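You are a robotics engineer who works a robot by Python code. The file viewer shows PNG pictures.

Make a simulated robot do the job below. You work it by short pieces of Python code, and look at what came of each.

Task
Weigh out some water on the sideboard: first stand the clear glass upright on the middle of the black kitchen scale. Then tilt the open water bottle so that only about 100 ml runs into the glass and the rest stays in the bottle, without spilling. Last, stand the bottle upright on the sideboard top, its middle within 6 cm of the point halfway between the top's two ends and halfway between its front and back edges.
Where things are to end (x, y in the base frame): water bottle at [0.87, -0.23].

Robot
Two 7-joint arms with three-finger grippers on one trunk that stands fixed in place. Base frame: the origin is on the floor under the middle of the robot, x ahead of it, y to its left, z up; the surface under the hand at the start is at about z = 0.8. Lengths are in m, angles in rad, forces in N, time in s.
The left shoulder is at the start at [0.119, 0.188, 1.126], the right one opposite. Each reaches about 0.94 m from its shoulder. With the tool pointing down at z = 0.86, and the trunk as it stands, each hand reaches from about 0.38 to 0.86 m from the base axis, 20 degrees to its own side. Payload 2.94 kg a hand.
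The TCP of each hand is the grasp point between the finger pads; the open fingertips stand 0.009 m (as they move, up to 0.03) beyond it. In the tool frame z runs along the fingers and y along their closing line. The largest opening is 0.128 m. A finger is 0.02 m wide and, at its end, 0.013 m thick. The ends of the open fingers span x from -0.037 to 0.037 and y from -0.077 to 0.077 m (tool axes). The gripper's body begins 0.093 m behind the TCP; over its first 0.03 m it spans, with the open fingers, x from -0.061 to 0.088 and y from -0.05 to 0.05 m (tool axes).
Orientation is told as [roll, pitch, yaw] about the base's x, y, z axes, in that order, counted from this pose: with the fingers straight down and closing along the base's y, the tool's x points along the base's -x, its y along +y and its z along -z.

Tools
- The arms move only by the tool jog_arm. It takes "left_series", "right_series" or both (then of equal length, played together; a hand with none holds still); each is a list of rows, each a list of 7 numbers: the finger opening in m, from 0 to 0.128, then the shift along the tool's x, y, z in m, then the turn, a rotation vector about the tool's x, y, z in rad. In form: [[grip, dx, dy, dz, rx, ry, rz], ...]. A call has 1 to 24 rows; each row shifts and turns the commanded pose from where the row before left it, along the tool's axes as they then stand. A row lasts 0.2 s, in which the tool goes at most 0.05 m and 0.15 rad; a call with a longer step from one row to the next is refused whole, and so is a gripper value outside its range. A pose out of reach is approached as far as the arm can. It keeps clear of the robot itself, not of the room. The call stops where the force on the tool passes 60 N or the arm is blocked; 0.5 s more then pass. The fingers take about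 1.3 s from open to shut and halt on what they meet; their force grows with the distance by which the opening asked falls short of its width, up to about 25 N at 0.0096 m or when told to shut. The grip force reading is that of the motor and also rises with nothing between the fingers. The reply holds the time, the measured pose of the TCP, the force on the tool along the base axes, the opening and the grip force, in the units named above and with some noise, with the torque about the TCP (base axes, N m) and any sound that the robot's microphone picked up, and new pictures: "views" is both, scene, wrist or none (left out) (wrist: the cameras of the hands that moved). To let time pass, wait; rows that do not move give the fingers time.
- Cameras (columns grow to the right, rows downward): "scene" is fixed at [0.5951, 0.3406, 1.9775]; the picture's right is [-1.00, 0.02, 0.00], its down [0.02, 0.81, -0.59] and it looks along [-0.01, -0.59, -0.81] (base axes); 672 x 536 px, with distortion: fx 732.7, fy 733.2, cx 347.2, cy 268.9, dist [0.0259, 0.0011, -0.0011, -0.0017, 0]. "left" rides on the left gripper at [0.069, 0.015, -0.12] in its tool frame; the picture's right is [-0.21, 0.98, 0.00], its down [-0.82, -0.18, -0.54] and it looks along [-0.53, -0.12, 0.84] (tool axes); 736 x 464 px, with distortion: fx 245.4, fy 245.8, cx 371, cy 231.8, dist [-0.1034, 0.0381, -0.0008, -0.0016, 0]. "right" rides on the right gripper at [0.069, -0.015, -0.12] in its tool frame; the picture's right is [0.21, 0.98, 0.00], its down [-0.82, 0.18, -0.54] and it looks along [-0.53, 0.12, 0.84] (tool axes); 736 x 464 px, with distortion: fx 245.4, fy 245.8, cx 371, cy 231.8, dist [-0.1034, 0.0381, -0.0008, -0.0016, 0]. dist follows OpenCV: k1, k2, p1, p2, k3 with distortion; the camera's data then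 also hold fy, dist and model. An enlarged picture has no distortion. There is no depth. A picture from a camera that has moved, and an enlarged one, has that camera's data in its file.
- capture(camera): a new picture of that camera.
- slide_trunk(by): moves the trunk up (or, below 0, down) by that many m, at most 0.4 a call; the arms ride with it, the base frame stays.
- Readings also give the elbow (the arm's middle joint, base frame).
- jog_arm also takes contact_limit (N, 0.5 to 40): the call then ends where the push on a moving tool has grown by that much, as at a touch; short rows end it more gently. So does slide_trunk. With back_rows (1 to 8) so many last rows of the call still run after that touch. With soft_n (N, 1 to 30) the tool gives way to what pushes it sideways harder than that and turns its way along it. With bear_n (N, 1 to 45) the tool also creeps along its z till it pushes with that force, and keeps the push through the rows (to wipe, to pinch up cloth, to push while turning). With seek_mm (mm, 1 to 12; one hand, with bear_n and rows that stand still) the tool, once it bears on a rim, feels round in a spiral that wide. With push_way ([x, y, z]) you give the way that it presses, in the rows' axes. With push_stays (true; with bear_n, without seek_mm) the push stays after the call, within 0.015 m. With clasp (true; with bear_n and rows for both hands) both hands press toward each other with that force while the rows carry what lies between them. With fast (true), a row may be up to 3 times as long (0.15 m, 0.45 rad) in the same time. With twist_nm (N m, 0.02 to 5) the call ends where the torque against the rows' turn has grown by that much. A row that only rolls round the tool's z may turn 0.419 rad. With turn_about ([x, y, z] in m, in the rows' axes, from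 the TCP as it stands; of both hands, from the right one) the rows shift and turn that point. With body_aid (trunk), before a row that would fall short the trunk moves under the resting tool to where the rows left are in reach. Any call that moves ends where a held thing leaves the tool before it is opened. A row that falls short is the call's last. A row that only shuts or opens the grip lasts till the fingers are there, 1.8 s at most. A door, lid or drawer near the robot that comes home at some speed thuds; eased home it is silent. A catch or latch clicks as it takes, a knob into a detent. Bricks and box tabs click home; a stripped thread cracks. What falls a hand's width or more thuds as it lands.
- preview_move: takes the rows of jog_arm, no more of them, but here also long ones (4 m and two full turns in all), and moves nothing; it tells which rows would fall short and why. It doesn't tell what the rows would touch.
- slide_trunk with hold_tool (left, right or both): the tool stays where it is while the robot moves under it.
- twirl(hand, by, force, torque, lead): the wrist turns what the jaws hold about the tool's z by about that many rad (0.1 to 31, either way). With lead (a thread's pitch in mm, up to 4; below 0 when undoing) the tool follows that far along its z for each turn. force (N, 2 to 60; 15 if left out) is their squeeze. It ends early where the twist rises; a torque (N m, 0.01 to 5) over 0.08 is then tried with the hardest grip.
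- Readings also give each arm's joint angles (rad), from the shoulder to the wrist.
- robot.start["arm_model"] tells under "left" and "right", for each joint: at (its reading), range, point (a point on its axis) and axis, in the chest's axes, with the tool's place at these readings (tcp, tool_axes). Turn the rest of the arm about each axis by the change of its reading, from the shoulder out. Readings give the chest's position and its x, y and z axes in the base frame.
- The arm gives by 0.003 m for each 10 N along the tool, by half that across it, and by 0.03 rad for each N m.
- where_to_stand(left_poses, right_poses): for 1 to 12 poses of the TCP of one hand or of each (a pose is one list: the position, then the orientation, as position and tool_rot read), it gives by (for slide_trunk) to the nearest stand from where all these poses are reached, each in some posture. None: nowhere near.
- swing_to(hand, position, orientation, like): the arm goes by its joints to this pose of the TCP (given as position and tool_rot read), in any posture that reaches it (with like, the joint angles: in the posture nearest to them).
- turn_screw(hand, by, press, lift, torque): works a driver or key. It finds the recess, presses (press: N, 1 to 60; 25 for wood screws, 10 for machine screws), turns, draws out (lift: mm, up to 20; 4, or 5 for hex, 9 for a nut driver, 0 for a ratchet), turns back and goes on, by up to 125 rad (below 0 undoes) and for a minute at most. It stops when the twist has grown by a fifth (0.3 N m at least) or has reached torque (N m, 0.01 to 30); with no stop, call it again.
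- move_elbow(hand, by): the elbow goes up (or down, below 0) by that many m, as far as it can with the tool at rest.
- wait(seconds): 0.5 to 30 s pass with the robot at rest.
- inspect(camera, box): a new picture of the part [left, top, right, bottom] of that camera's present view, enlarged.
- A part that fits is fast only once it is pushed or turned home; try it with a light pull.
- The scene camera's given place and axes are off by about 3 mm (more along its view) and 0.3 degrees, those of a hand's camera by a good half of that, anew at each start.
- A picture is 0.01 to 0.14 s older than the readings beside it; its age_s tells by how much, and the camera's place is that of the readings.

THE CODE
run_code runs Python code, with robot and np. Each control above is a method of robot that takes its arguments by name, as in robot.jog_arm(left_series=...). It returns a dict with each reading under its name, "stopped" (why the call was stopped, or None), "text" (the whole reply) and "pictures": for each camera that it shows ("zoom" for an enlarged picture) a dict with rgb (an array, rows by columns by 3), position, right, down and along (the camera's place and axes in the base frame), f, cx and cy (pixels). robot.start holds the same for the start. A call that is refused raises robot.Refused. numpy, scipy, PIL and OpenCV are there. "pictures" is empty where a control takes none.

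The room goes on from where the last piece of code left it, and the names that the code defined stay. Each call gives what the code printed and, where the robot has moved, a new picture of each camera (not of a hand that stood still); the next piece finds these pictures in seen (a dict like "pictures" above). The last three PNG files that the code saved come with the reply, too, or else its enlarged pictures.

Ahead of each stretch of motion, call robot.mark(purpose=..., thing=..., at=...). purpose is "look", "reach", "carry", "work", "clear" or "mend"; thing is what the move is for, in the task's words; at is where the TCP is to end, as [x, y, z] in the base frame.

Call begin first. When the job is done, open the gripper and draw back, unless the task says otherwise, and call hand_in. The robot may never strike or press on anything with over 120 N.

Request:
begin()

```text
The code runs in /workdir/runs/start0.
t: 0.0
left_position: [0.59, -0.0297, 1.1479]
left_tool_rot: [0.0, -0.001, 0.002]
left_ft_force: [0.4, 0.5, 0.0]
left_wrist_torque: [-0.01, 0.0, 0.02]
left_gripper_width: 0.1279
left_grasp_force: 0.0
left_joint angles: [2.367, 0.761, -1.019, 1.377, -1.354, 2.011, -1.906]
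left_elbow: [0.4618, 0.2445, 1.2385]
right_position: [0.3939, -0.4641, 1.15]
right_tool_rot: [-0.001, 0.0, 0.0]
right_ft_force: [0.7, -0.6, 0.7]
right_wrist_torque: [0.01, 0.0, 0.02]
right_gripper_width: 0.1278
right_grasp_force: 0.2
right_joint angles: [-1.063, 1.707, 2.155, 1.772, 1.967, -2.011, 0.361]
right_elbow: [0.1066, -0.5448, 1.2355]
trunk travel left (down, up): [-0.32, 0.227]
chest position: [0.0696, 0.0006, 1.1165]
chest axes: [[0.8332, 0.0002, -0.5529], [-0.0002, 1.0, 0.0], [0.5529, 0.0001, 0.8332]]
at 0 s; pictures: scene, right, left
```

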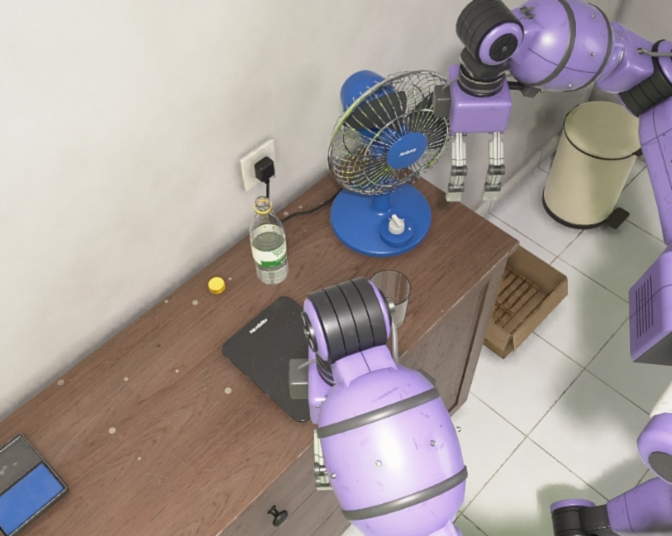

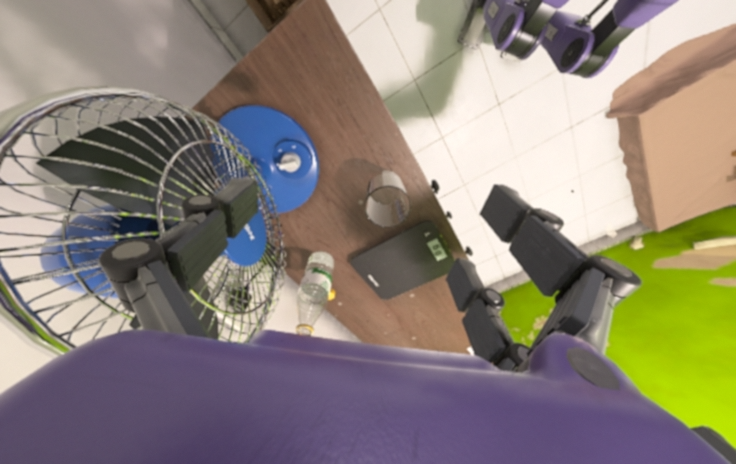

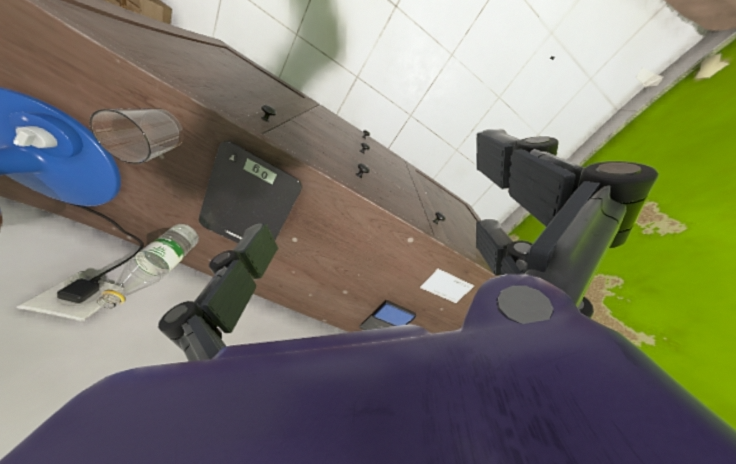

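```python
import json
s=robot.start
print(s.keys())
for k,v in s['pictures'].items():
    print(k,{kk:(vv if kk!='rgb' else vv.shape) for kk,vv in v.items()})
print(s['arm_model'])
from PIL import Image
z1=robot.inspect(camera='scene',box=[200,170,330,300])
z2=robot.inspect(camera='left',box=[70,80,320,330])
z3=robot.inspect(camera='right',box=[270,140,480,350])
for z in (z1,z2,z3):
    print({kk:(vv if kk!='rgb' else vv.shape) for kk,vv in z['pictures']['zoom'].items()})
```

```text
dict_keys(['stopped', 'text', 't', 'left_position', 'left_tool_rot', 'left_ft_force', 'left_wrist_torque', 'left_gripper_width', 'left_grasp_force', 'left_joint angles', 'left_elbow', 'right_position', 'right_tool_rot', 'right_ft_force', 'right_wrist_torque', 'right_gripper_width', 'right_grasp_force', 'right_joint angles', 'right_elbow', 'trunk travel left (down, up)', 'chest position', 'chest axes', 'pictures', 'arm_model'])
scene {'position': array([0.5951, 0.3406, 1.9775]), 'right': array([-0.9997,  0.0247,  0.    ]), 'down': array([ 0.02  ,  0.809 , -0.5875]), 'along': array([-0.0145, -0.5873, -0.8092]), 'f': 732.7, 'cx': 347.2, 'cy': 268.9, 'fy': 733.2, 'dist': array([ 0.0259,  0.0011, -0.0011, -0.0017,  0.    ]), 'model': 'radial', 'age_s': 0.027, 'rgb': (536, 672, 3)}
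right {'position': array([ 0.3239, -0.4797,  1.2703]), 'right': array([-0.214 ,  0.9768, -0.0018]), 'down': array([0.8208, 0.1808, 0.5419]), 'along': array([ 0.5297,  0.1146, -0.8404]), 'f': 245.4, 'cx': 371.0, 'cy': 231.8, 'fy': 245.8, 'dist': array([-0.1034,  0.0381, -0.0008, -0.0016,  0.    ]), 'model': 'radial', 'age_s': 0.026, 'rgb': (464, 736, 3)}
left {'position': array([ 0.5208, -0.0152,  1.268 ]), 'right': array([ 0.2132,  0.977 , -0.0016]), 'down': array([ 0.8219, -0.1785,  0.5409]), 'along': array([ 0.5282, -0.1166, -0.8411]), 'f': 245.4, 'cx': 371.0, 'cy': 231.8, 'fy': 245.8, 'dist': array([-0.1034,  0.0381, -0.0008, -0.0016,  0.    ]), 'model': 'radial', 'age_s': 0.048, 'rgb': (464, 736, 3)}
{'left': {'at': [2.36649, 0.76166, -1.01927, 1.37672, -1.35455, 2.00992, -1.90573], 'range': [[-1.15192, 2.96706], [-0.40143, 2.56563], [-2.56563, 2.56563], [0.03491, 2.51327], [-2.86234, 2.86234], [-2.00713, 2.00713], [-3.00197, 3.00197]], 'point': [[0.02, 0.1256, 0.0], [0.0351, 0.1876, 0.0353], [0.1035, 0.2135, 0.1164], [0.2598, 0.2451, 0.3176], [0.2812, 0.1661, 0.394], [0.2844, -0.0291, 0.5128], [0.3148, -0.0291, 0.467]], 'axis': [[0.0, -0.9553, -0.2955], [-0.7143, -0.2068, 0.6686], [-0.6265, -0.2366, -0.7426], [0.7718, -0.3213, -0.5488], [-0.0142, 0.8541, -0.52], [0.7865, 0.3306, 0.5216], [-0.5528, 0.0003, 0.8333]], 'slides': [False, False, False, False, False, False, False], 'tcp': [0.416, -0.0292, 0.3145], 'tool_axes': [[-0.8333, -0.0019, -0.5528], [-0.0014, 1.0, -0.0013], [0.5528, -0.0003, -0.8333]]}, 'right': {'at': [-1.06343, 1.70711, 2.15566, 1.77081, 1.96751, -2.0101, 0.36163], 'range': [[-1.15192, 2.96706], [-0.40143, 2.56563], [-2.56563, 2.56563], [0.03491, 2.51327], [-2.86234, 2.86234], [-2.00713, 2.00713], [-3.00197, 3.00197]], 'point': [[0.02, -0.1256, 0.0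], [0.0012, -0.1953, 0.0106], [-0.0144, -0.3008, 0.0342], [-0.0366, -0.5428, 0.1168], [0.0124, -0.5372, 0.2173], [0.1198, -0.464, 0.4053], [0.1502, -0.4641, 0.3594]], 'axis': [[0.0, -0.9553, 0.2955], [-0.4859, 0.2583, 0.835], [-0.1424, -0.966, 0.2159], [-0.8812, 0.2231, 0.4168], [0.4701, 0.3202, 0.8225], [0.2944, -0.9354, 0.1959], [0.5532, -0.0004, -0.833]], 'slides': [False, False, False, False, False, False, False], 'tcp': [0.2515, -0.4641, 0.207], 'tool_axes': [[-0.833, 0.0002, -0.5532], [0.0004, 1.0, -0.0002], [0.5532, -0.0004, -0.833]]}}
{'position': array([0.5951, 0.3406, 1.9775]), 'right': array([-0.9997,  0.0247,  0.    ]), 'down': array([ 0.02  ,  0.809 , -0.5875]), 'along': array([-0.0145, -0.5873, -0.8092]), 'f': 3035.6, 'cx': 675.8, 'cy': 408.9, 'age_s': 0.027, 'rgb': (538, 672, 3)}
{'position': array([ 0.5208, -0.0152,  1.268 ]), 'right': array([ 0.2132,  0.977 , -0.0016]), 'down': array([ 0.8219, -0.1785,  0.5409]), 'along': array([ 0.5282, -0.1166, -0.8411]), 'f': 425.6, 'cx': 689.7, 'cy': 279.7, 'age_s': 0.048, 'rgb': (461, 736, 3)}
{'position': array([ 0.3239, -0.4797,  1.2703]), 'right': array([-0.214 ,  0.9768, -0.0018]), 'down': array([0.8208, 0.1808, 0.5419]), 'along': array([ 0.5297,  0.1146, -0.8404]), 'f': 518.6, 'cx': 358.1, 'cy': 200.1, 'age_s': 0.026, 'rgb': (461, 736, 3)}
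at 0 s; pictures: 002_zoom.png, 003_zoom.png, 004_zoom.png
```

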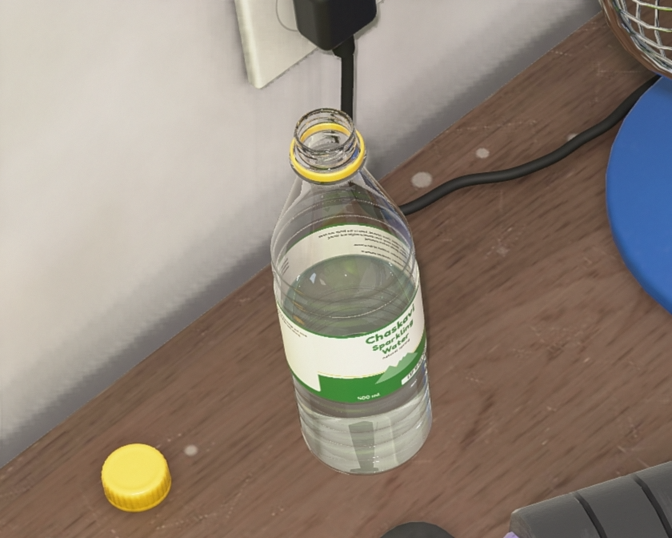

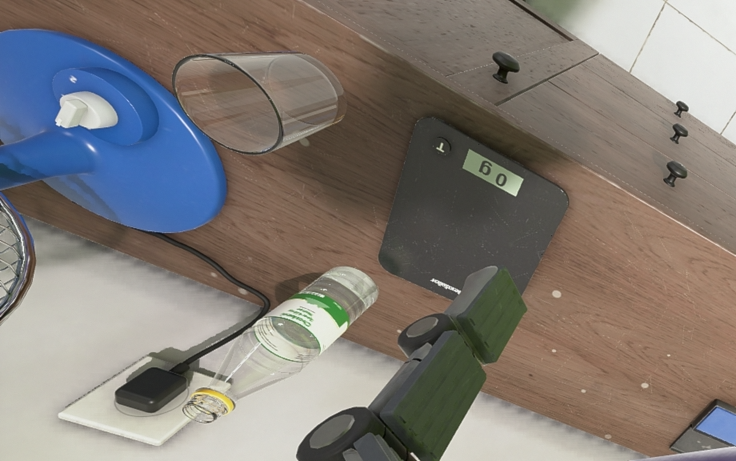

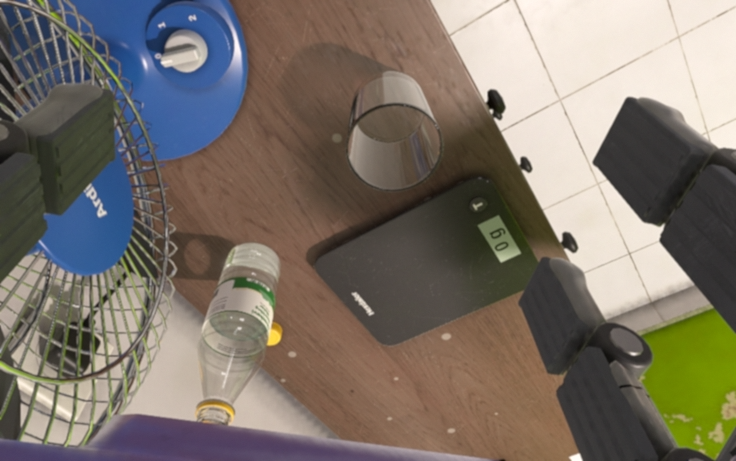

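```python
import cv2
from scipy.spatial.transform import Rotation as Rot
from scipy.optimize import least_squares
np.set_printoptions(precision=4,suppress=True,linewidth=160)
def Rcam(p):
    R=np.array([p['right'],p['down'],p['along']],float).T
    u,_,vt=np.linalg.svd(R); return u@vt
def ray(p,uv):
    fy=p.get('fy',p['f'])
    if 'dist' in p:
        K=np.array([[p['f'],0,p['cx']],[0,fy,p['cy']],[0,0,1.]])
        x=cv2.undistortPointsIter(np.array([[uv]],float),K,np.array(p['dist'],float),None,None,(3,100,1e-9))[0,0]
    else:
        x=np.array([(uv[0]-p['cx'])/p['f'],(uv[1]-p['cy'])/fy])
    d=Rcam(p)@np.array([x[0],x[1],1.]); return np.array(p['position'],float),d/np.linalg.norm(d)
def proj(p,X):
    X=np.atleast_2d(np.array(X,float)); c=(X-np.array(p['position']))@Rcam(p)
    x=c[:,0]/c[:,2]; y=c[:,1]/c[:,2]
    if 'dist' in p:
        k1,k2,p1,p2,k3=p['dist']; r2=x*x+y*y; g=1+k1*r2+k2*r2**2+k3*r2**3
        x,y=x*g+2*p1*x*y+p2*(r2+2*x*x), y*g+p1*(r2+2*y*y)+2*p2*x*y
    return np.stack([p['f']*x+p['cx'],p.get('fy',p['f'])*y+p['cy']],1)
def onz(p,uv,z):
    o,d=ray(p,uv); return o+d*(z-o[2])/d[2]
def tri(*obs):
    A=np.zeros((3,3));b=np.zeros(3);rs=[ray(p,uv) for p,uv in obs]
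    for o,d in rs:
        M=np.eye(3)-np.outer(d,d);A+=M;b+=M@o
    X=np.linalg.solve(A,b)
    return X,[round(float(np.linalg.norm(np.cross(X-o,d))),4) for o,d in rs]
Z1,Z2,Z3=[z['pictures']['zoom'] for z in (z1,z2,z3)]
S0,L0,R0=[s['pictures'][k] for k in ('scene','left','right')]
print('T button',tri((Z2,(443,147)),(Z3,(478,205))))
print('display',tri((Z2,(493,173)),(Z3,(499,239))))
print('logo',tri((Z2,(446,286)),(Z3,(362,304)),(S0,(258,325))))
print('mouth',tri((Z2,(203,410)),(Z1,(324,130))))
print('ring',tri((Z2,(214,400)),(Z1,(327,154)),(Z3,(216,411))))
print('glass rim',tri((Z2,(227,103)),(Z3,(394,147))))
print('spot',tri((Z2,(556,294)),(Z3,(446,337)),(S0,(228,391))))
print('spot',tri((Z2,(243,291)),(Z1,(422,180))))
print('knob',tri((Z2,(78,110)),(Z3,(181,57)),(S0,(396,222))))
a=robot.inspect(camera='scene',box=[300,230,450,350])['pictures']['zoom']
b=robot.inspect(camera='scene',box=[200,270,400,430])['pictures']['zoom']
c=robot.inspect(camera='left',box=[330,180,560,340])['pictures']['zoom']
Z4,Z5,Z6=a,b,c
```

```text
T button (array([ 0.5872, -0.2948,  0.8187]), [0.0004, 0.0004])
display (array([ 0.6246, -0.2571,  0.8178]), [0.0007, 0.0007])
logo (array([ 0.7455, -0.38  ,  0.82  ]), [0.0005, 0.0043, 0.0048])
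mouth (array([ 0.7238, -0.5076,  1.0117]), [0.0019, 0.0019])
ring (array([ 0.7252, -0.5118,  0.9977]), [0.0015, 0.0039, 0.0036])
glass rim (array([ 0.5059, -0.4097,  0.889 ]), [0.0013, 0.0013])
spot (array([ 0.7958, -0.2571,  0.8019]), [0.002, 0.0048, 0.0067])
spot (array([ 0.6991, -0.6472,  0.8143]), [0.0016, 0.0016])
knob (array([ 0.4787, -0.5908,  0.8516]), [0.0019, 0.0047, 0.004])
at 0 s; pictures: 005_zoom.png, 006_zoom.png, 007_zoom.png
```

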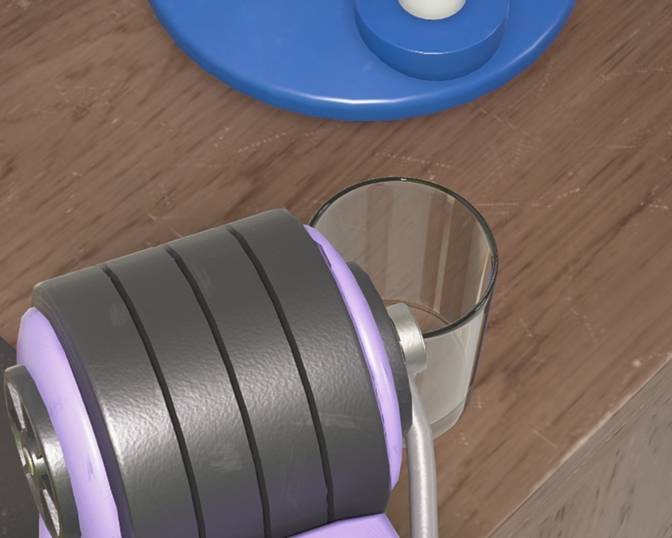

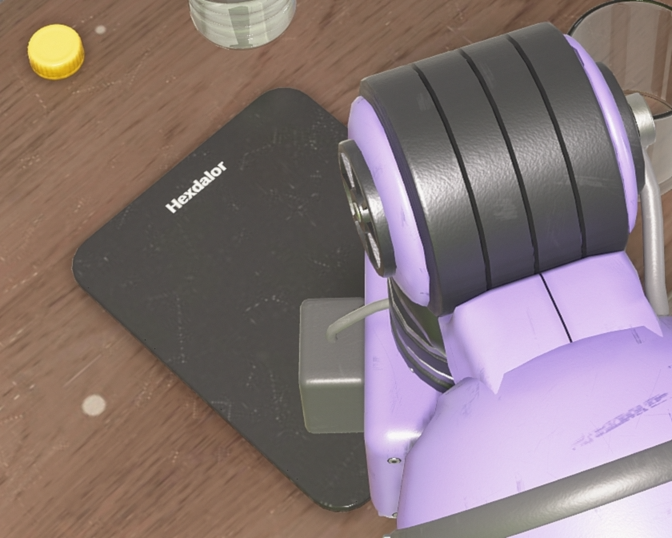

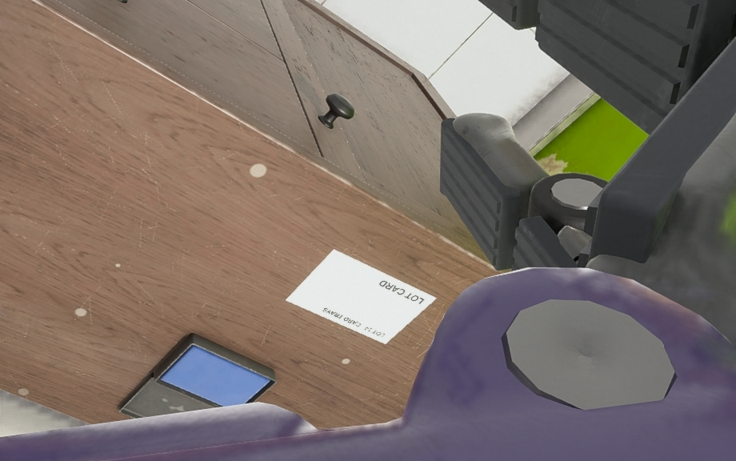

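```python
def ortho(p,z,x0=0.2,x1=1.5,y0=-0.95,y1=0.45,res=0.0015):
    xs=np.arange(x1,x0,-res); ys=np.arange(y1,y0,-res)
    X,Y=np.meshgrid(xs,ys,indexing='ij')
    P=np.stack([X.ravel(),Y.ravel(),np.full(X.size,z)],1)
    uv=proj(p,P).reshape(X.shape+(2,)).astype(np.float32)
    im=cv2.remap(np.ascontiguousarray(p['rgb']),uv[...,0],uv[...,1],cv2.INTER_LINEAR)
    for x in np.arange(np.ceil(x0*10)/10,x1,0.1):
        r=int((x1-x)/res); cv2.line(im,(0,r),(im.shape[1],r),(255,255,0),1); cv2.putText(im,'%.1f'%x,(2,r-2),0,0.4,(255,0,0),1)
    for y in np.arange(np.ceil(y0*10)/10,y1,0.1):
        c=int((y1-y)/res); cv2.line(im,(c,0),(c,im.shape[0]),(255,255,0),1); cv2.putText(im,'%.1f'%y,(c+2,12),0,0.4,(255,0,0),1)
    return im
for n,p in (('s',S0),('l',L0),('r',R0)):
    Image.fromarray(ortho(p,0.8)).save(f'o_{n}.png')
```

```text
at 0 s; pictures: o_s.png, o_l.png, o_r.png
```

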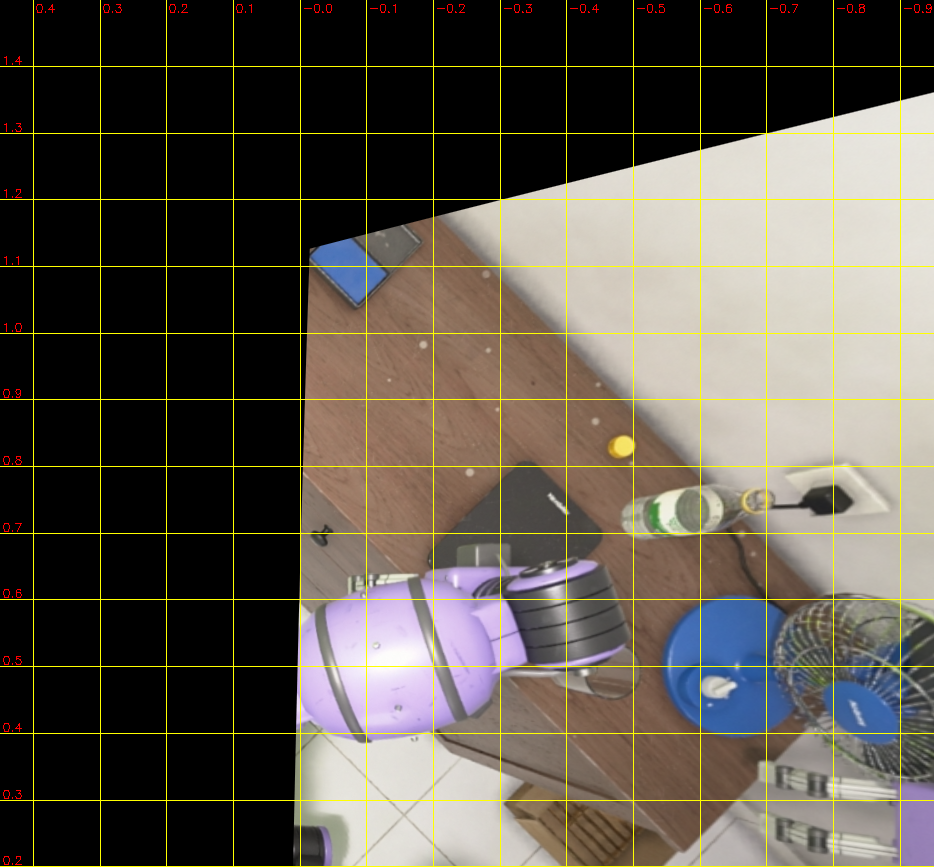

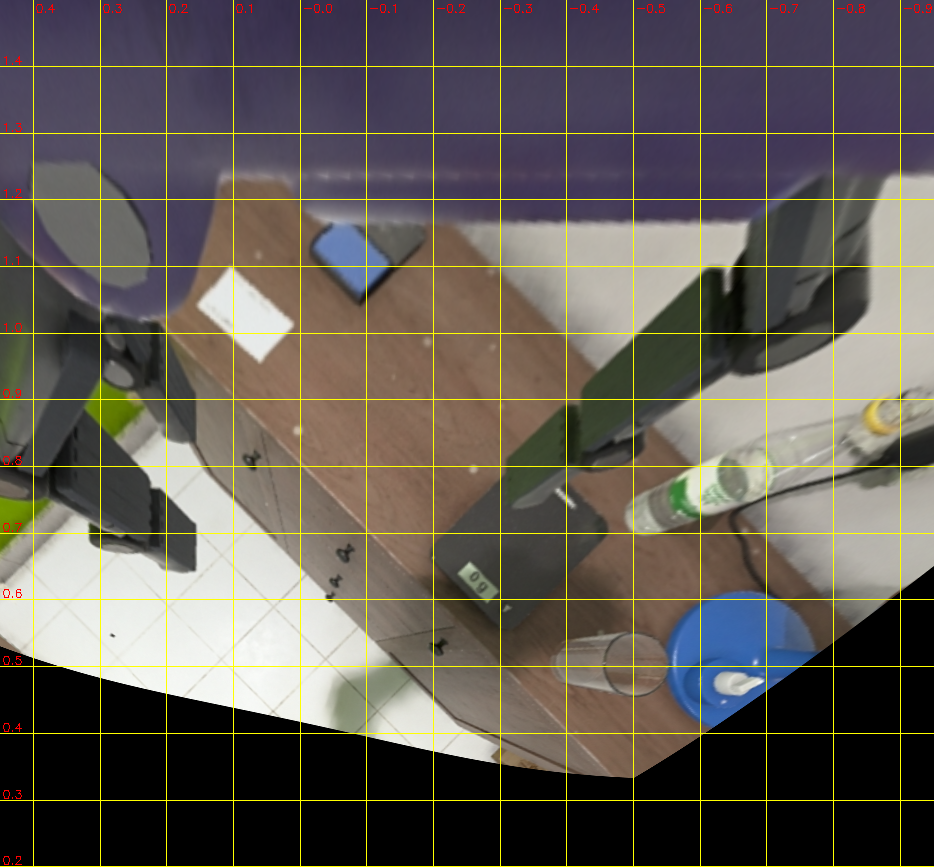

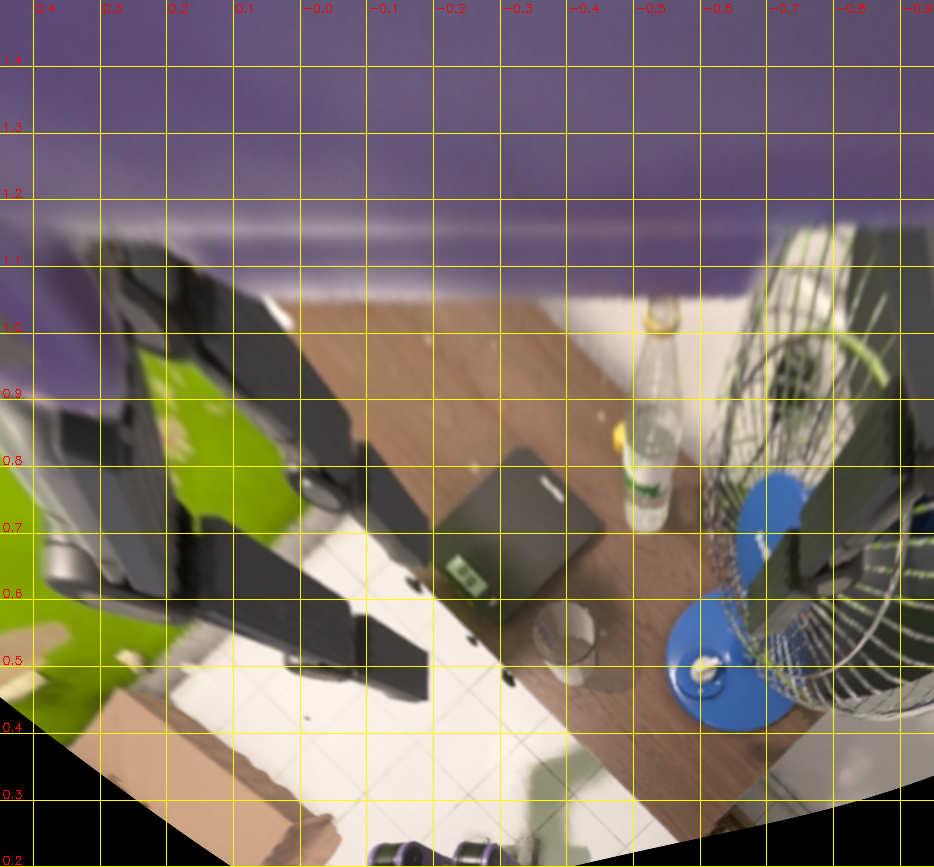

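```python
def zoom(cam,box): return robot.inspect(camera=cam,box=[int(v) for v in box])['pictures']['zoom']
GL=zoom('left',[80,98,200,174])
GR=zoom('right',[328,160,448,236])
BL=zoom('left',[80,215,220,320])
```

```text
at 0 s; pictures: 008_zoom.png, 009_zoom.png, 010_zoom.png
```

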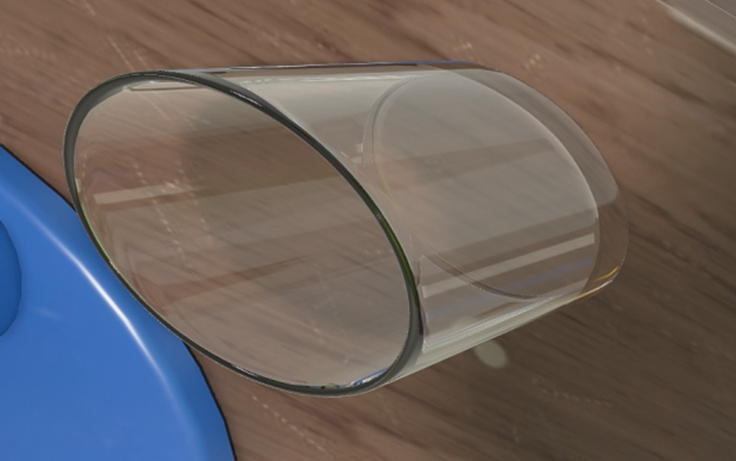

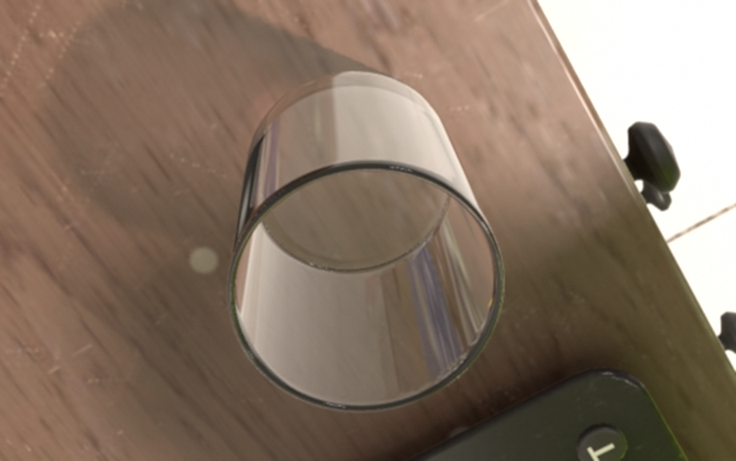

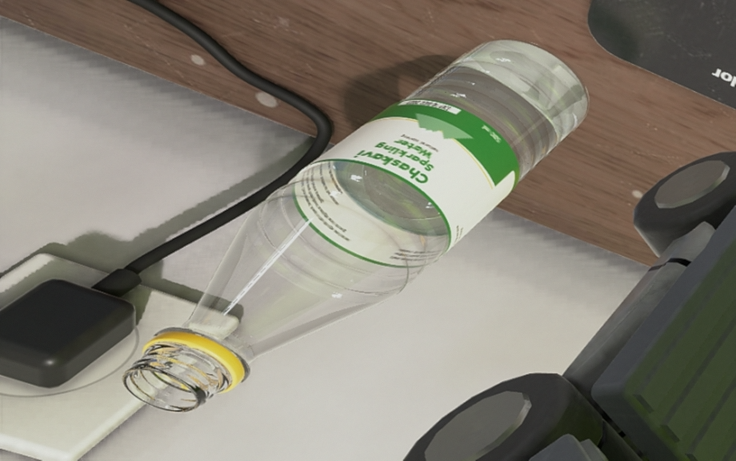

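```python
def fitcirc(obs,x0,fixz=None,fixxy=None):
    def unpack(x):
        x=x.copy()
        if fixz is not None: x[2]=fixz
        if fixxy is not None: x[:2]=fixxy
        return x
    def res(x):
        x=unpack(x);r=[]
        for p,pts in obs:
            for uv in pts:
                P=onz(p,uv,x[2]); r.append(np.hypot(P[0]-x[0],P[1]-x[1])-x[3])
        return r
    o=least_squares(res,np.array(x0,float)); return unpack(o.x),np.abs(o.fun).max()
gl=[(64,150),(100,84),(160,69),(240,87),(330,152),(400,245),(423,320),(400,372),(335,396),(250,378),(170,333),(90,240)]
gr=[(228,290),(255,212),(310,172),(370,160),(440,177),(490,228),(505,285),(480,352),(420,398),(350,411),(290,392),(245,350)]
gs=[(400,177),(350,186),(315,215),(460,195),(490,230),(498,265),(485,305),(450,330)]
print('rim all',fitcirc([(GL,gl),(GR,gr),(Z4,gs)],[0.5,-0.41,0.89,0.04]))
print('rim LR',fitcirc([(GL,gl),(GR,gr)],[0.5,-0.41,0.89,0.04]))
for p,g in ((GL,gl),(GR,gr),(Z4,gs)): print(fitcirc([(p,g)],[0.5,-0.41,0.89,0.04],fixz=0.89))
print('spot near glass',tri((GL,(489,352)),(GR,(203,260))))
print('base',fitcirc([(GL,[(520,82),(570,118),(610,170),(628,225),(622,270)]),(GR,[(262,120),(290,90),(350,71),(400,82),(435,112)])],[0.5,-0.41,0.8,0.035],fixz=0.8))
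print('spot',tri((BL,(267,99)),(Z1,(422,180))),tri((BL,(197,59)),(Z1,(482,153))),tri((BL,(637,194)),(Z1,(191,451))))
BR=zoom('right',[250,243,390,340])
SR=zoom('right',[338,212,478,306])
SL=zoom('left',[180,135,330,250])
```

```text
rim all (array([ 0.5065, -0.4078,  0.8904,  0.0405]), np.float64(0.006943427542375688))
rim LR (array([ 0.5085, -0.4094,  0.8898,  0.0403]), np.float64(0.001113122762022238))
(array([ 0.5082, -0.4091,  0.89  ,  0.0402]), np.float64(0.0009734832330301896))
(array([ 0.5086, -0.4096,  0.89  ,  0.0404]), np.float64(0.0005811082660245187))
(array([ 0.5009, -0.4055,  0.89  ,  0.0398]), np.float64(0.0006061735649595459))
spot near glass (array([ 0.5526, -0.4521,  0.7987]), [0.0006, 0.0006])
base (array([ 0.509 , -0.4098,  0.8   ,  0.0353]), np.float64(0.00018262704738629398))
spot (array([ 0.699 , -0.6475,  0.8141]), [0.0015, 0.0015]) (array([ 0.6694, -0.6656,  0.813 ]), [0.0015, 0.0015]) (array([ 0.8013, -0.4838,  0.8167]), [0.0006, 0.0006])
at 0 s; pictures: 011_zoom.png, 012_zoom.png, 013_zoom.png
```

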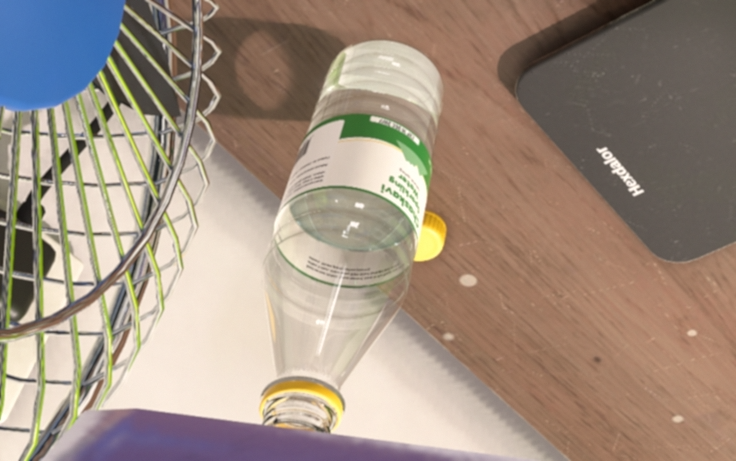

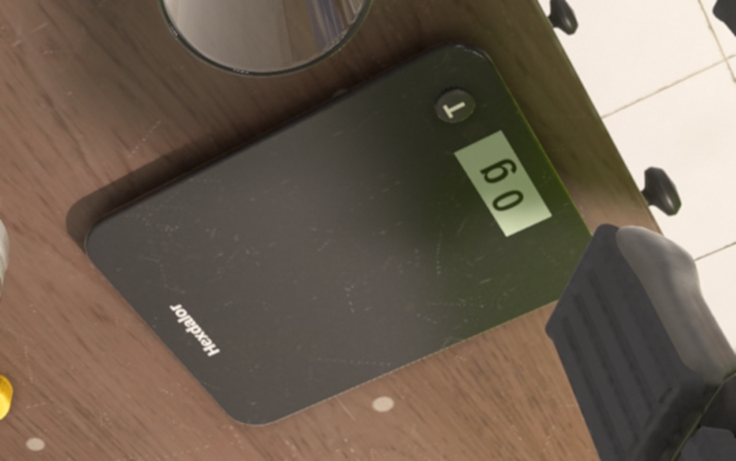

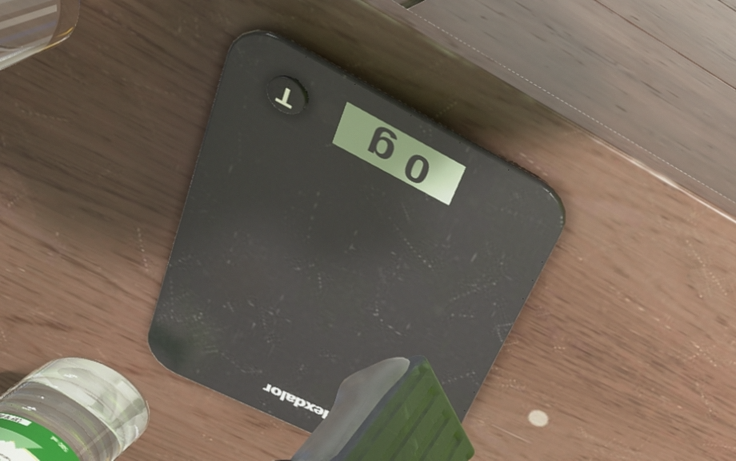

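```python
U=np.array([1,1,0])/2**.5; N=np.array([1,-1,0])/2**.5
disp=[tri((SL,a),(SR,b)) for a,b in [((347,102),(501,130)),((466,166),(552,215)),((449,206),(506,237)),((332,143),(454,152))]]
for d in disp: print('disp',d)
print('spot',tri((SL,(538,418)),(SR,(383,404))))
print('T',tri((SL,(286,96)),(SR,(454,106))))
zs=0.817
for nm,p,pts in [('right edge',SL,[(222,70),(187,200),(153,320)]),('right edge',SR,[(110,216),(260,135),(420,55)]),
  ('left edge',SL,[(560,235),(520,315),(475,420)]),('left edge',SR,[(280,418),(420,358),(550,303)]),
  ('back',SL,[(175,373),(290,423)]),('back',SR,[(100,272),(160,343),(225,412)]),
  ('front',SL,[(285,42),(400,104),(540,183)]),('front',SR,[(495,67),(540,145),(585,225)])]:
    print(nm,[(round(onz(p,q,zs)@U,4),round(onz(p,q,zs)@N,4)) for q in pts])
# bottle
print('bottle base',fitcirc([(BL,[(480,43),(520,41),(560,60),(583,85),(588,105)]),(BR,[(338,55),(360,42),(390,41),(420,52),(440,75)])],[0.73,-0.51,0.805,0.03]))
lt_L=[(322,160),(360,161),(400,176),(435,203),(450,235),(430,262),(400,267),(350,254),(310,225),(295,190)]
lt_R=[(285,205),(310,189),(350,186),(390,202),(414,230),(400,272),(350,286),(310,277),(282,253)]
lt_S=[(283,315),(310,333),(350,337),(390,321),(415,295),(380,232),(340,224),(300,240)]
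print('label top',fitcirc([(BL,lt_L),(BR,lt_R)],[0.73,-0.51,0.9,0.03]))
print('mouth',fitcirc([(BL,[(123,378),(135,367),(160,368),(190,385),(201,402),(185,411),(160,408),(135,395)])],[0.73,-0.51,1.01,0.013],fixz=1.005))
```

```text
disp (array([ 0.595 , -0.2693,  0.8181]), [0.0003, 0.0003])
disp (array([ 0.6371, -0.2268,  0.8182]), [0.0006, 0.0006])
disp (array([ 0.6548, -0.244 ,  0.8185]), [0.0006, 0.0006])
disp (array([ 0.6119, -0.2864,  0.8179]), [0.0003, 0.0003])
spot (array([ 0.7996, -0.2591,  0.8003]), [0.0011, 0.0011])
T (array([ 0.5861, -0.2957,  0.8194]), [0.0004, 0.0004])
right edge [(np.float64(0.1756), np.float64(0.6285)), (np.float64(0.1762), np.float64(0.705)), (np.float64(0.1762), np.float64(0.7879))]
right edge [(np.float64(0.175), np.float64(0.7953)), (np.float64(0.173), np.float64(0.7082)), (np.float64(0.1741), np.float64(0.6252))]
left edge [(np.float64(0.3445), np.float64(0.6197)), (np.float64(0.3453), np.float64(0.6754)), (np.float64(0.3503), np.float64(0.7556))]
left edge [(np.float64(0.3447), np.float64(0.7969)), (np.float64(0.3448), np.float64(0.71)), (np.float64(0.3453), np.float64(0.6354))]
back [(np.float64(0.1939), np.float64(0.8173)), (np.float64(0.2589), np.float64(0.817))]
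back [(np.float64(0.2022), np.float64(0.8202)), (np.float64(0.2603), np.float64(0.8218)), (np.float64(0.3241), np.float64(0.8203))]
front [(np.float64(0.1972), np.float64(0.5995)), (np.float64(0.2518), np.float64(0.5985)), (np.float64(0.3245), np.float64(0.599))]
front [(np.float64(0.198), np.float64(0.5994)), (np.float64(0.2492), np.float64(0.5996)), (np.float64(0.3063), np.float64(0.6002))]
bottle base (array([ 0.7298, -0.5151,  0.8026,  0.0311]), np.float64(0.001643191348287467))
label top (array([ 0.73  , -0.5149,  0.9103,  0.0328]), np.float64(0.0025228397580401296))
mouth (array([ 0.7329, -0.5259,  1.005 ,  0.0131]), np.float64(0.0007692285066521719))
at 0 s; pictures: none, as the robot has not moved
```

```python
SC=0.26*U+0.709*N; print(SC)
B0=np.array([0.730,-0.515])
print('mouth',fitcirc([(BL,[(123,378),(135,367),(160,368),(190,385),(201,402),(185,411),(160,408),(135,395)])],[0.73,-0.51,1.01,0.013],fixxy=B0))
print('water L',fitcirc([(BL,[(335,175),(345,195),(370,215),(400,230),(430,235)])],[0.73,-0.51,0.89,0.03],fixxy=B0))
print('water R',fitcirc([(BR,[(291,215),(310,236),(340,248),(370,251),(400,243)])],[0.73,-0.51,0.89,0.03],fixxy=B0))
print('label bottom',fitcirc([(BR,[(308,133),(330,118),(360,114),(400,125),(428,150)])],[0.73,-0.51,0.86,0.03],fixxy=B0))
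prof=[(0,0.027),(0.005,0.0315),(0.02,0.0325),(0.06,0.0325),(0.11,0.0325),(0.135,0.0325),(0.192,0.0135),(0.212,0.013)]
def overlay(p,circles,scale=1.5):
    im=cv2.resize(np.ascontiguousarray(p['rgb']),None,fx=scale,fy=scale,interpolation=cv2.INTER_CUBIC)
    t=np.linspace(0,2*np.pi,60)
    for c,r,ax in circles:
        ax=np.array(ax,float); e1=np.cross(ax,[0.3,0.9,0.1]); e1/=np.linalg.norm(e1); e2=np.cross(ax,e1)
        uv=proj(p,np.array(c)+r*(np.outer(np.cos(t),e1)+np.outer(np.sin(t),e2)))
        for q in uv: cv2.circle(im,tuple(int(round(v)) for v in (q+0.5)*scale-0.5),1,(255,0,0),-1)
    return im
cs=[([*B0,0.8+h],r,[0,0,1]) for h,r in prof]
Image.fromarray(overlay(BL,cs)).save('a.png');Image.fromarray(overlay(BR,cs)).save('b.png')
FS=zoom('scene',[300,50,530,260]); Image.fromarray(FS['rgb']).save('c.png')
```

```text
[ 0.6852 -0.3175  0.    ]
mouth (array([ 0.73  , -0.515 ,  1.0103,  0.0129]), np.float64(0.0014802873506745261))
water L (array([ 0.73  , -0.515 ,  0.8909,  0.0297]), np.float64(0.0016312105519396027))
water R (array([ 0.73  , -0.515 ,  0.8903,  0.0329]), np.float64(0.0005397988777473411))
label bottom (array([ 0.73  , -0.515 ,  0.8646,  0.0333]), np.float64(0.00037213681396826986))
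at 0 s; pictures: a.png, b.png, c.png
```

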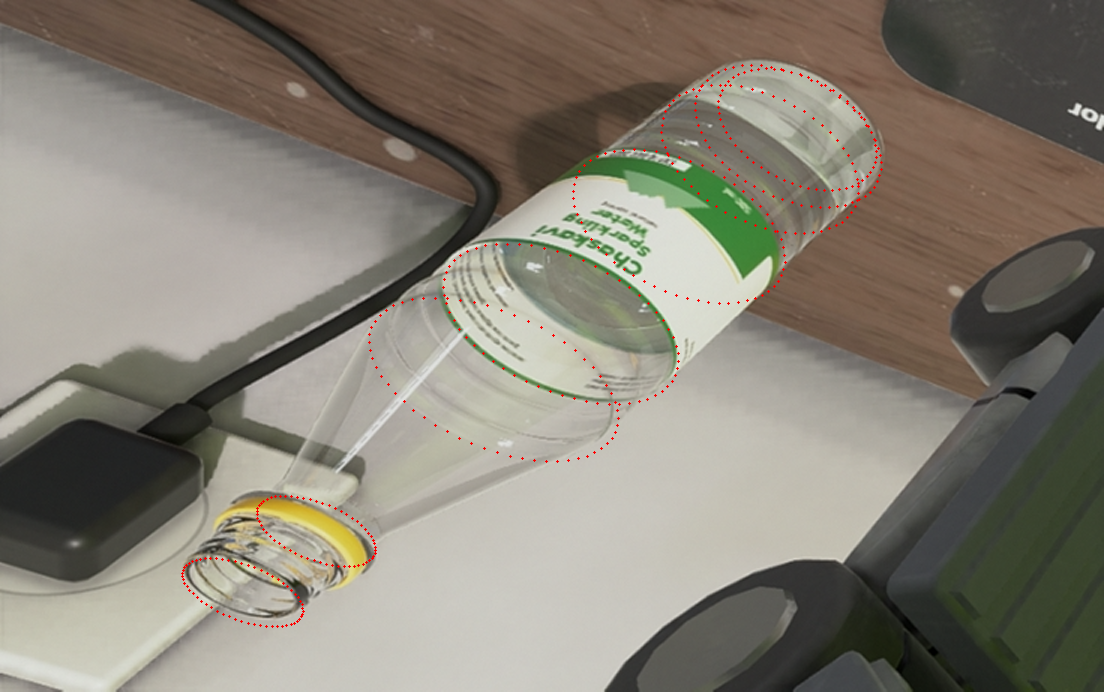

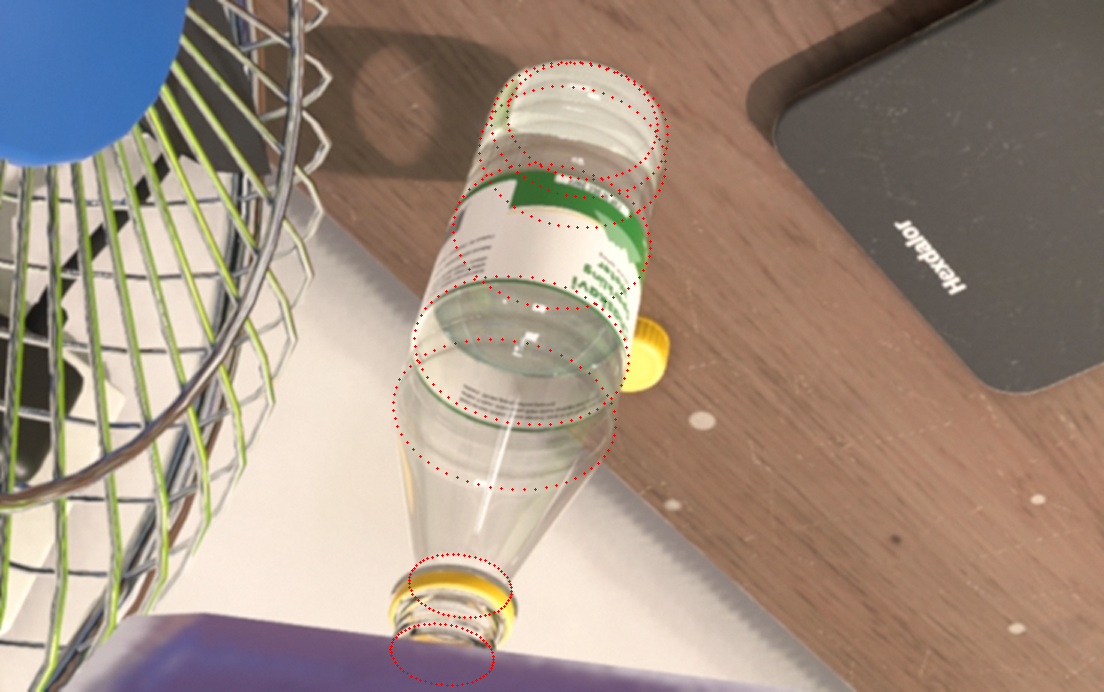

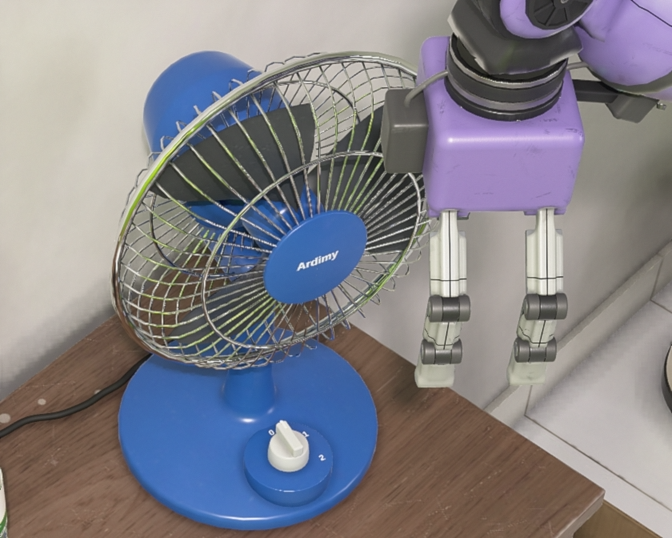

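```python
# correct the scene camera against points measured by the hand cameras
pts3=[onz(BL,(267,99),0.8),onz(BL,(197,59),0.8),onz(BL,(637,194),0.8),np.array([0.7996,-0.2591,0.8]),np.array([0.73,-0.515,1.0103])]
obs=[(Z1,(422,180)),(Z1,(482,153)),(Z1,(191,451)),(Z5,(93,405)),(Z1,(324,130))]
pts3.append(np.array([0.5085,-0.4094,0.89])); obs.append((Z4,tuple(proj(Z4,[0.5009,-0.4055,0.89])[0])))
def corr(p,x):
    q=dict(p);R=Rot.from_rotvec(x[:3]).as_matrix()
    for k in('right','down','along'): q[k]=R@np.array(p[k])
    q['position']=np.array(p['position'])+x[3:]; return q
def rs(x):
    r=[]
    for X,(p,uv) in zip(pts3,obs):
        o,d=ray(corr(p,x),uv); r+=list(np.cross(X-o,d)/0.0015)
    return r+list(x[:3]/0.006)+list(x[3:]/0.003)
o=least_squares(rs,np.zeros(6)); SCORR=o.x; print(o.x,np.abs(o.fun).max())
def cs_(p): return corr(p,SCORR)
FSc=cs_(FS)
ringS=[(115,270),(130,205),(190,130),(270,75),(350,53),(410,65),(420,240),(370,305),(300,352),(210,365),(140,335)]
ringR=[(0,130),(50,97),(110,90),(170,100),(220,130),(260,190),(277,255),(265,310),(50,345),(0,290)]
def ring(x,t):
    c=x[:3];a=np.array([np.cos(x[3])*np.cos(x[4]),np.sin(x[3])*np.cos(x[4]),np.sin(x[4])]);e1=np.cross([0,0,1],a);e1/=np.linalg.norm(e1);e2=np.cross(a,e1)
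    return c+x[5]*(np.outer(np.cos(t),e1)+np.outer(np.sin(t),e2)),a,e1,e2
tt=np.linspace(0,2*np.pi,3000)
def rr(x):
    P=ring(x,tt)[0];r=[]
    for p,pp in((FSc,ringS),(R0,ringR),(Z2,[(30,255),(15,305),(5,200)])):
        for uv in pp:
            o,d=ray(p,uv); r.append(np.linalg.norm(np.cross(P-o,d),axis=1).min())
    return r
o=least_squares(rr,[0.49,-0.62,1.04,2.36,0.,0.13],diff_step=1e-3); FAN=o.x; print(FAN,np.round(o.fun,4))
print('logo A',tri((FSc,(301,267)),(Z3,(101,211))))
P=ring(FAN,tt)[0]; print(P.min(0),P.max(0))
print(robot.preview_move(right_series=[[0.128,-0.115,0.055,0.28,0,0,0]]))
```

```text
[-0.0022 -0.0051 -0.0013  0.0021 -0.0013 -0.0007] 0.8491927126203824
[ 0.4898 -0.6167  1.0625  1.9979  0.0266  0.1324] [0.0004 0.0009 0.0015 0.0014 0.0003 0.0002 0.0006 0.0037 0.0051 0.0004 0.0023 0.0005 0.0009 0.0012 0.0019 0.0021 0.0045 0.0009 0.001  0.002  0.0003 0.0005
 0.0022 0.0003]
logo A (array([ 0.4846, -0.5692,  1.0652]), [0.0012, 0.0012])
[ 0.3693 -0.6717  0.9301] [ 0.6103 -0.5618  1.1949]
{'stopped': None, 'text': 'every row is in reach', 'every row is in reach': '', 'pictures': {}}
at 0 s; pictures: scene
```

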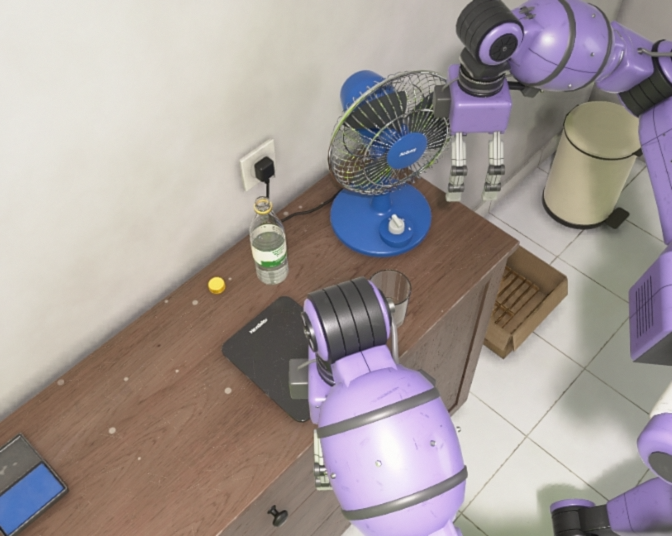

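```python
H1=cs_(zoom('scene',[425,0,575,140]))
H2=cs_(zoom('scene',[420,110,540,210]))
H3=cs_(zoom('scene',[440,0,672,185]))
Rbase=np.diag([-1.,1,-1])
def Rtool(rpy): return Rot.from_euler('xyz',rpy).as_matrix()@Rbase
def rpy_of(R): return Rot.from_matrix(R@Rbase.T).as_euler('xyz')
def pose(r,h='right'): return np.array(r[h+'_position'],float),Rtool(r[h+'_tool_rot'])
p0,Rr0=pose(s)
def drawbox(im,p,P,R,lo,hi,col,scale):
    import itertools
    C=np.array(list(itertools.product(*zip(lo,hi)))); uv=(proj(p,P+C@R.T)+0.5)*scale-0.5
    for i in range(8):
        for b in (1,2,4):
            if not i&b: cv2.line(im,tuple(int(v) for v in uv[i]),tuple(int(v) for v in uv[i|b]),col,1)
boxes={'body':([-0.042,-0.05,-0.165],[0.042,0.05,-0.093]),'conn':([-0.063,-0.02,-0.15],[-0.04,0.02,-0.105]),'cam':([0.052,-0.032,-0.145],[0.09,0.002,-0.11]),
 'pad1':([0.017,0.064,-0.025],[0.037,0.077,0.009]),'pad2':([-0.037,0.064,-0.025],[-0.017,0.077,0.009]),'pad3':([-0.01,-0.077,-0.025],[0.01,-0.064,0.009])}
for nm,p in (('a',H1),('b',H3),('c',R0)):
    im=overlay(p,[(p0+[0,0,0.238],0.04,[0,1,0])] if nm!='c' else [])
    for k,(lo,hi) in boxes.items():
        if nm!='c' or 'pad' in k: drawbox(im,p,p0,Rr0,lo,hi,(255,0,0),1.5)
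    Image.fromarray(im).save(nm+'.png')
```

```text
at 0 s; pictures: a.png, b.png, c.png
```

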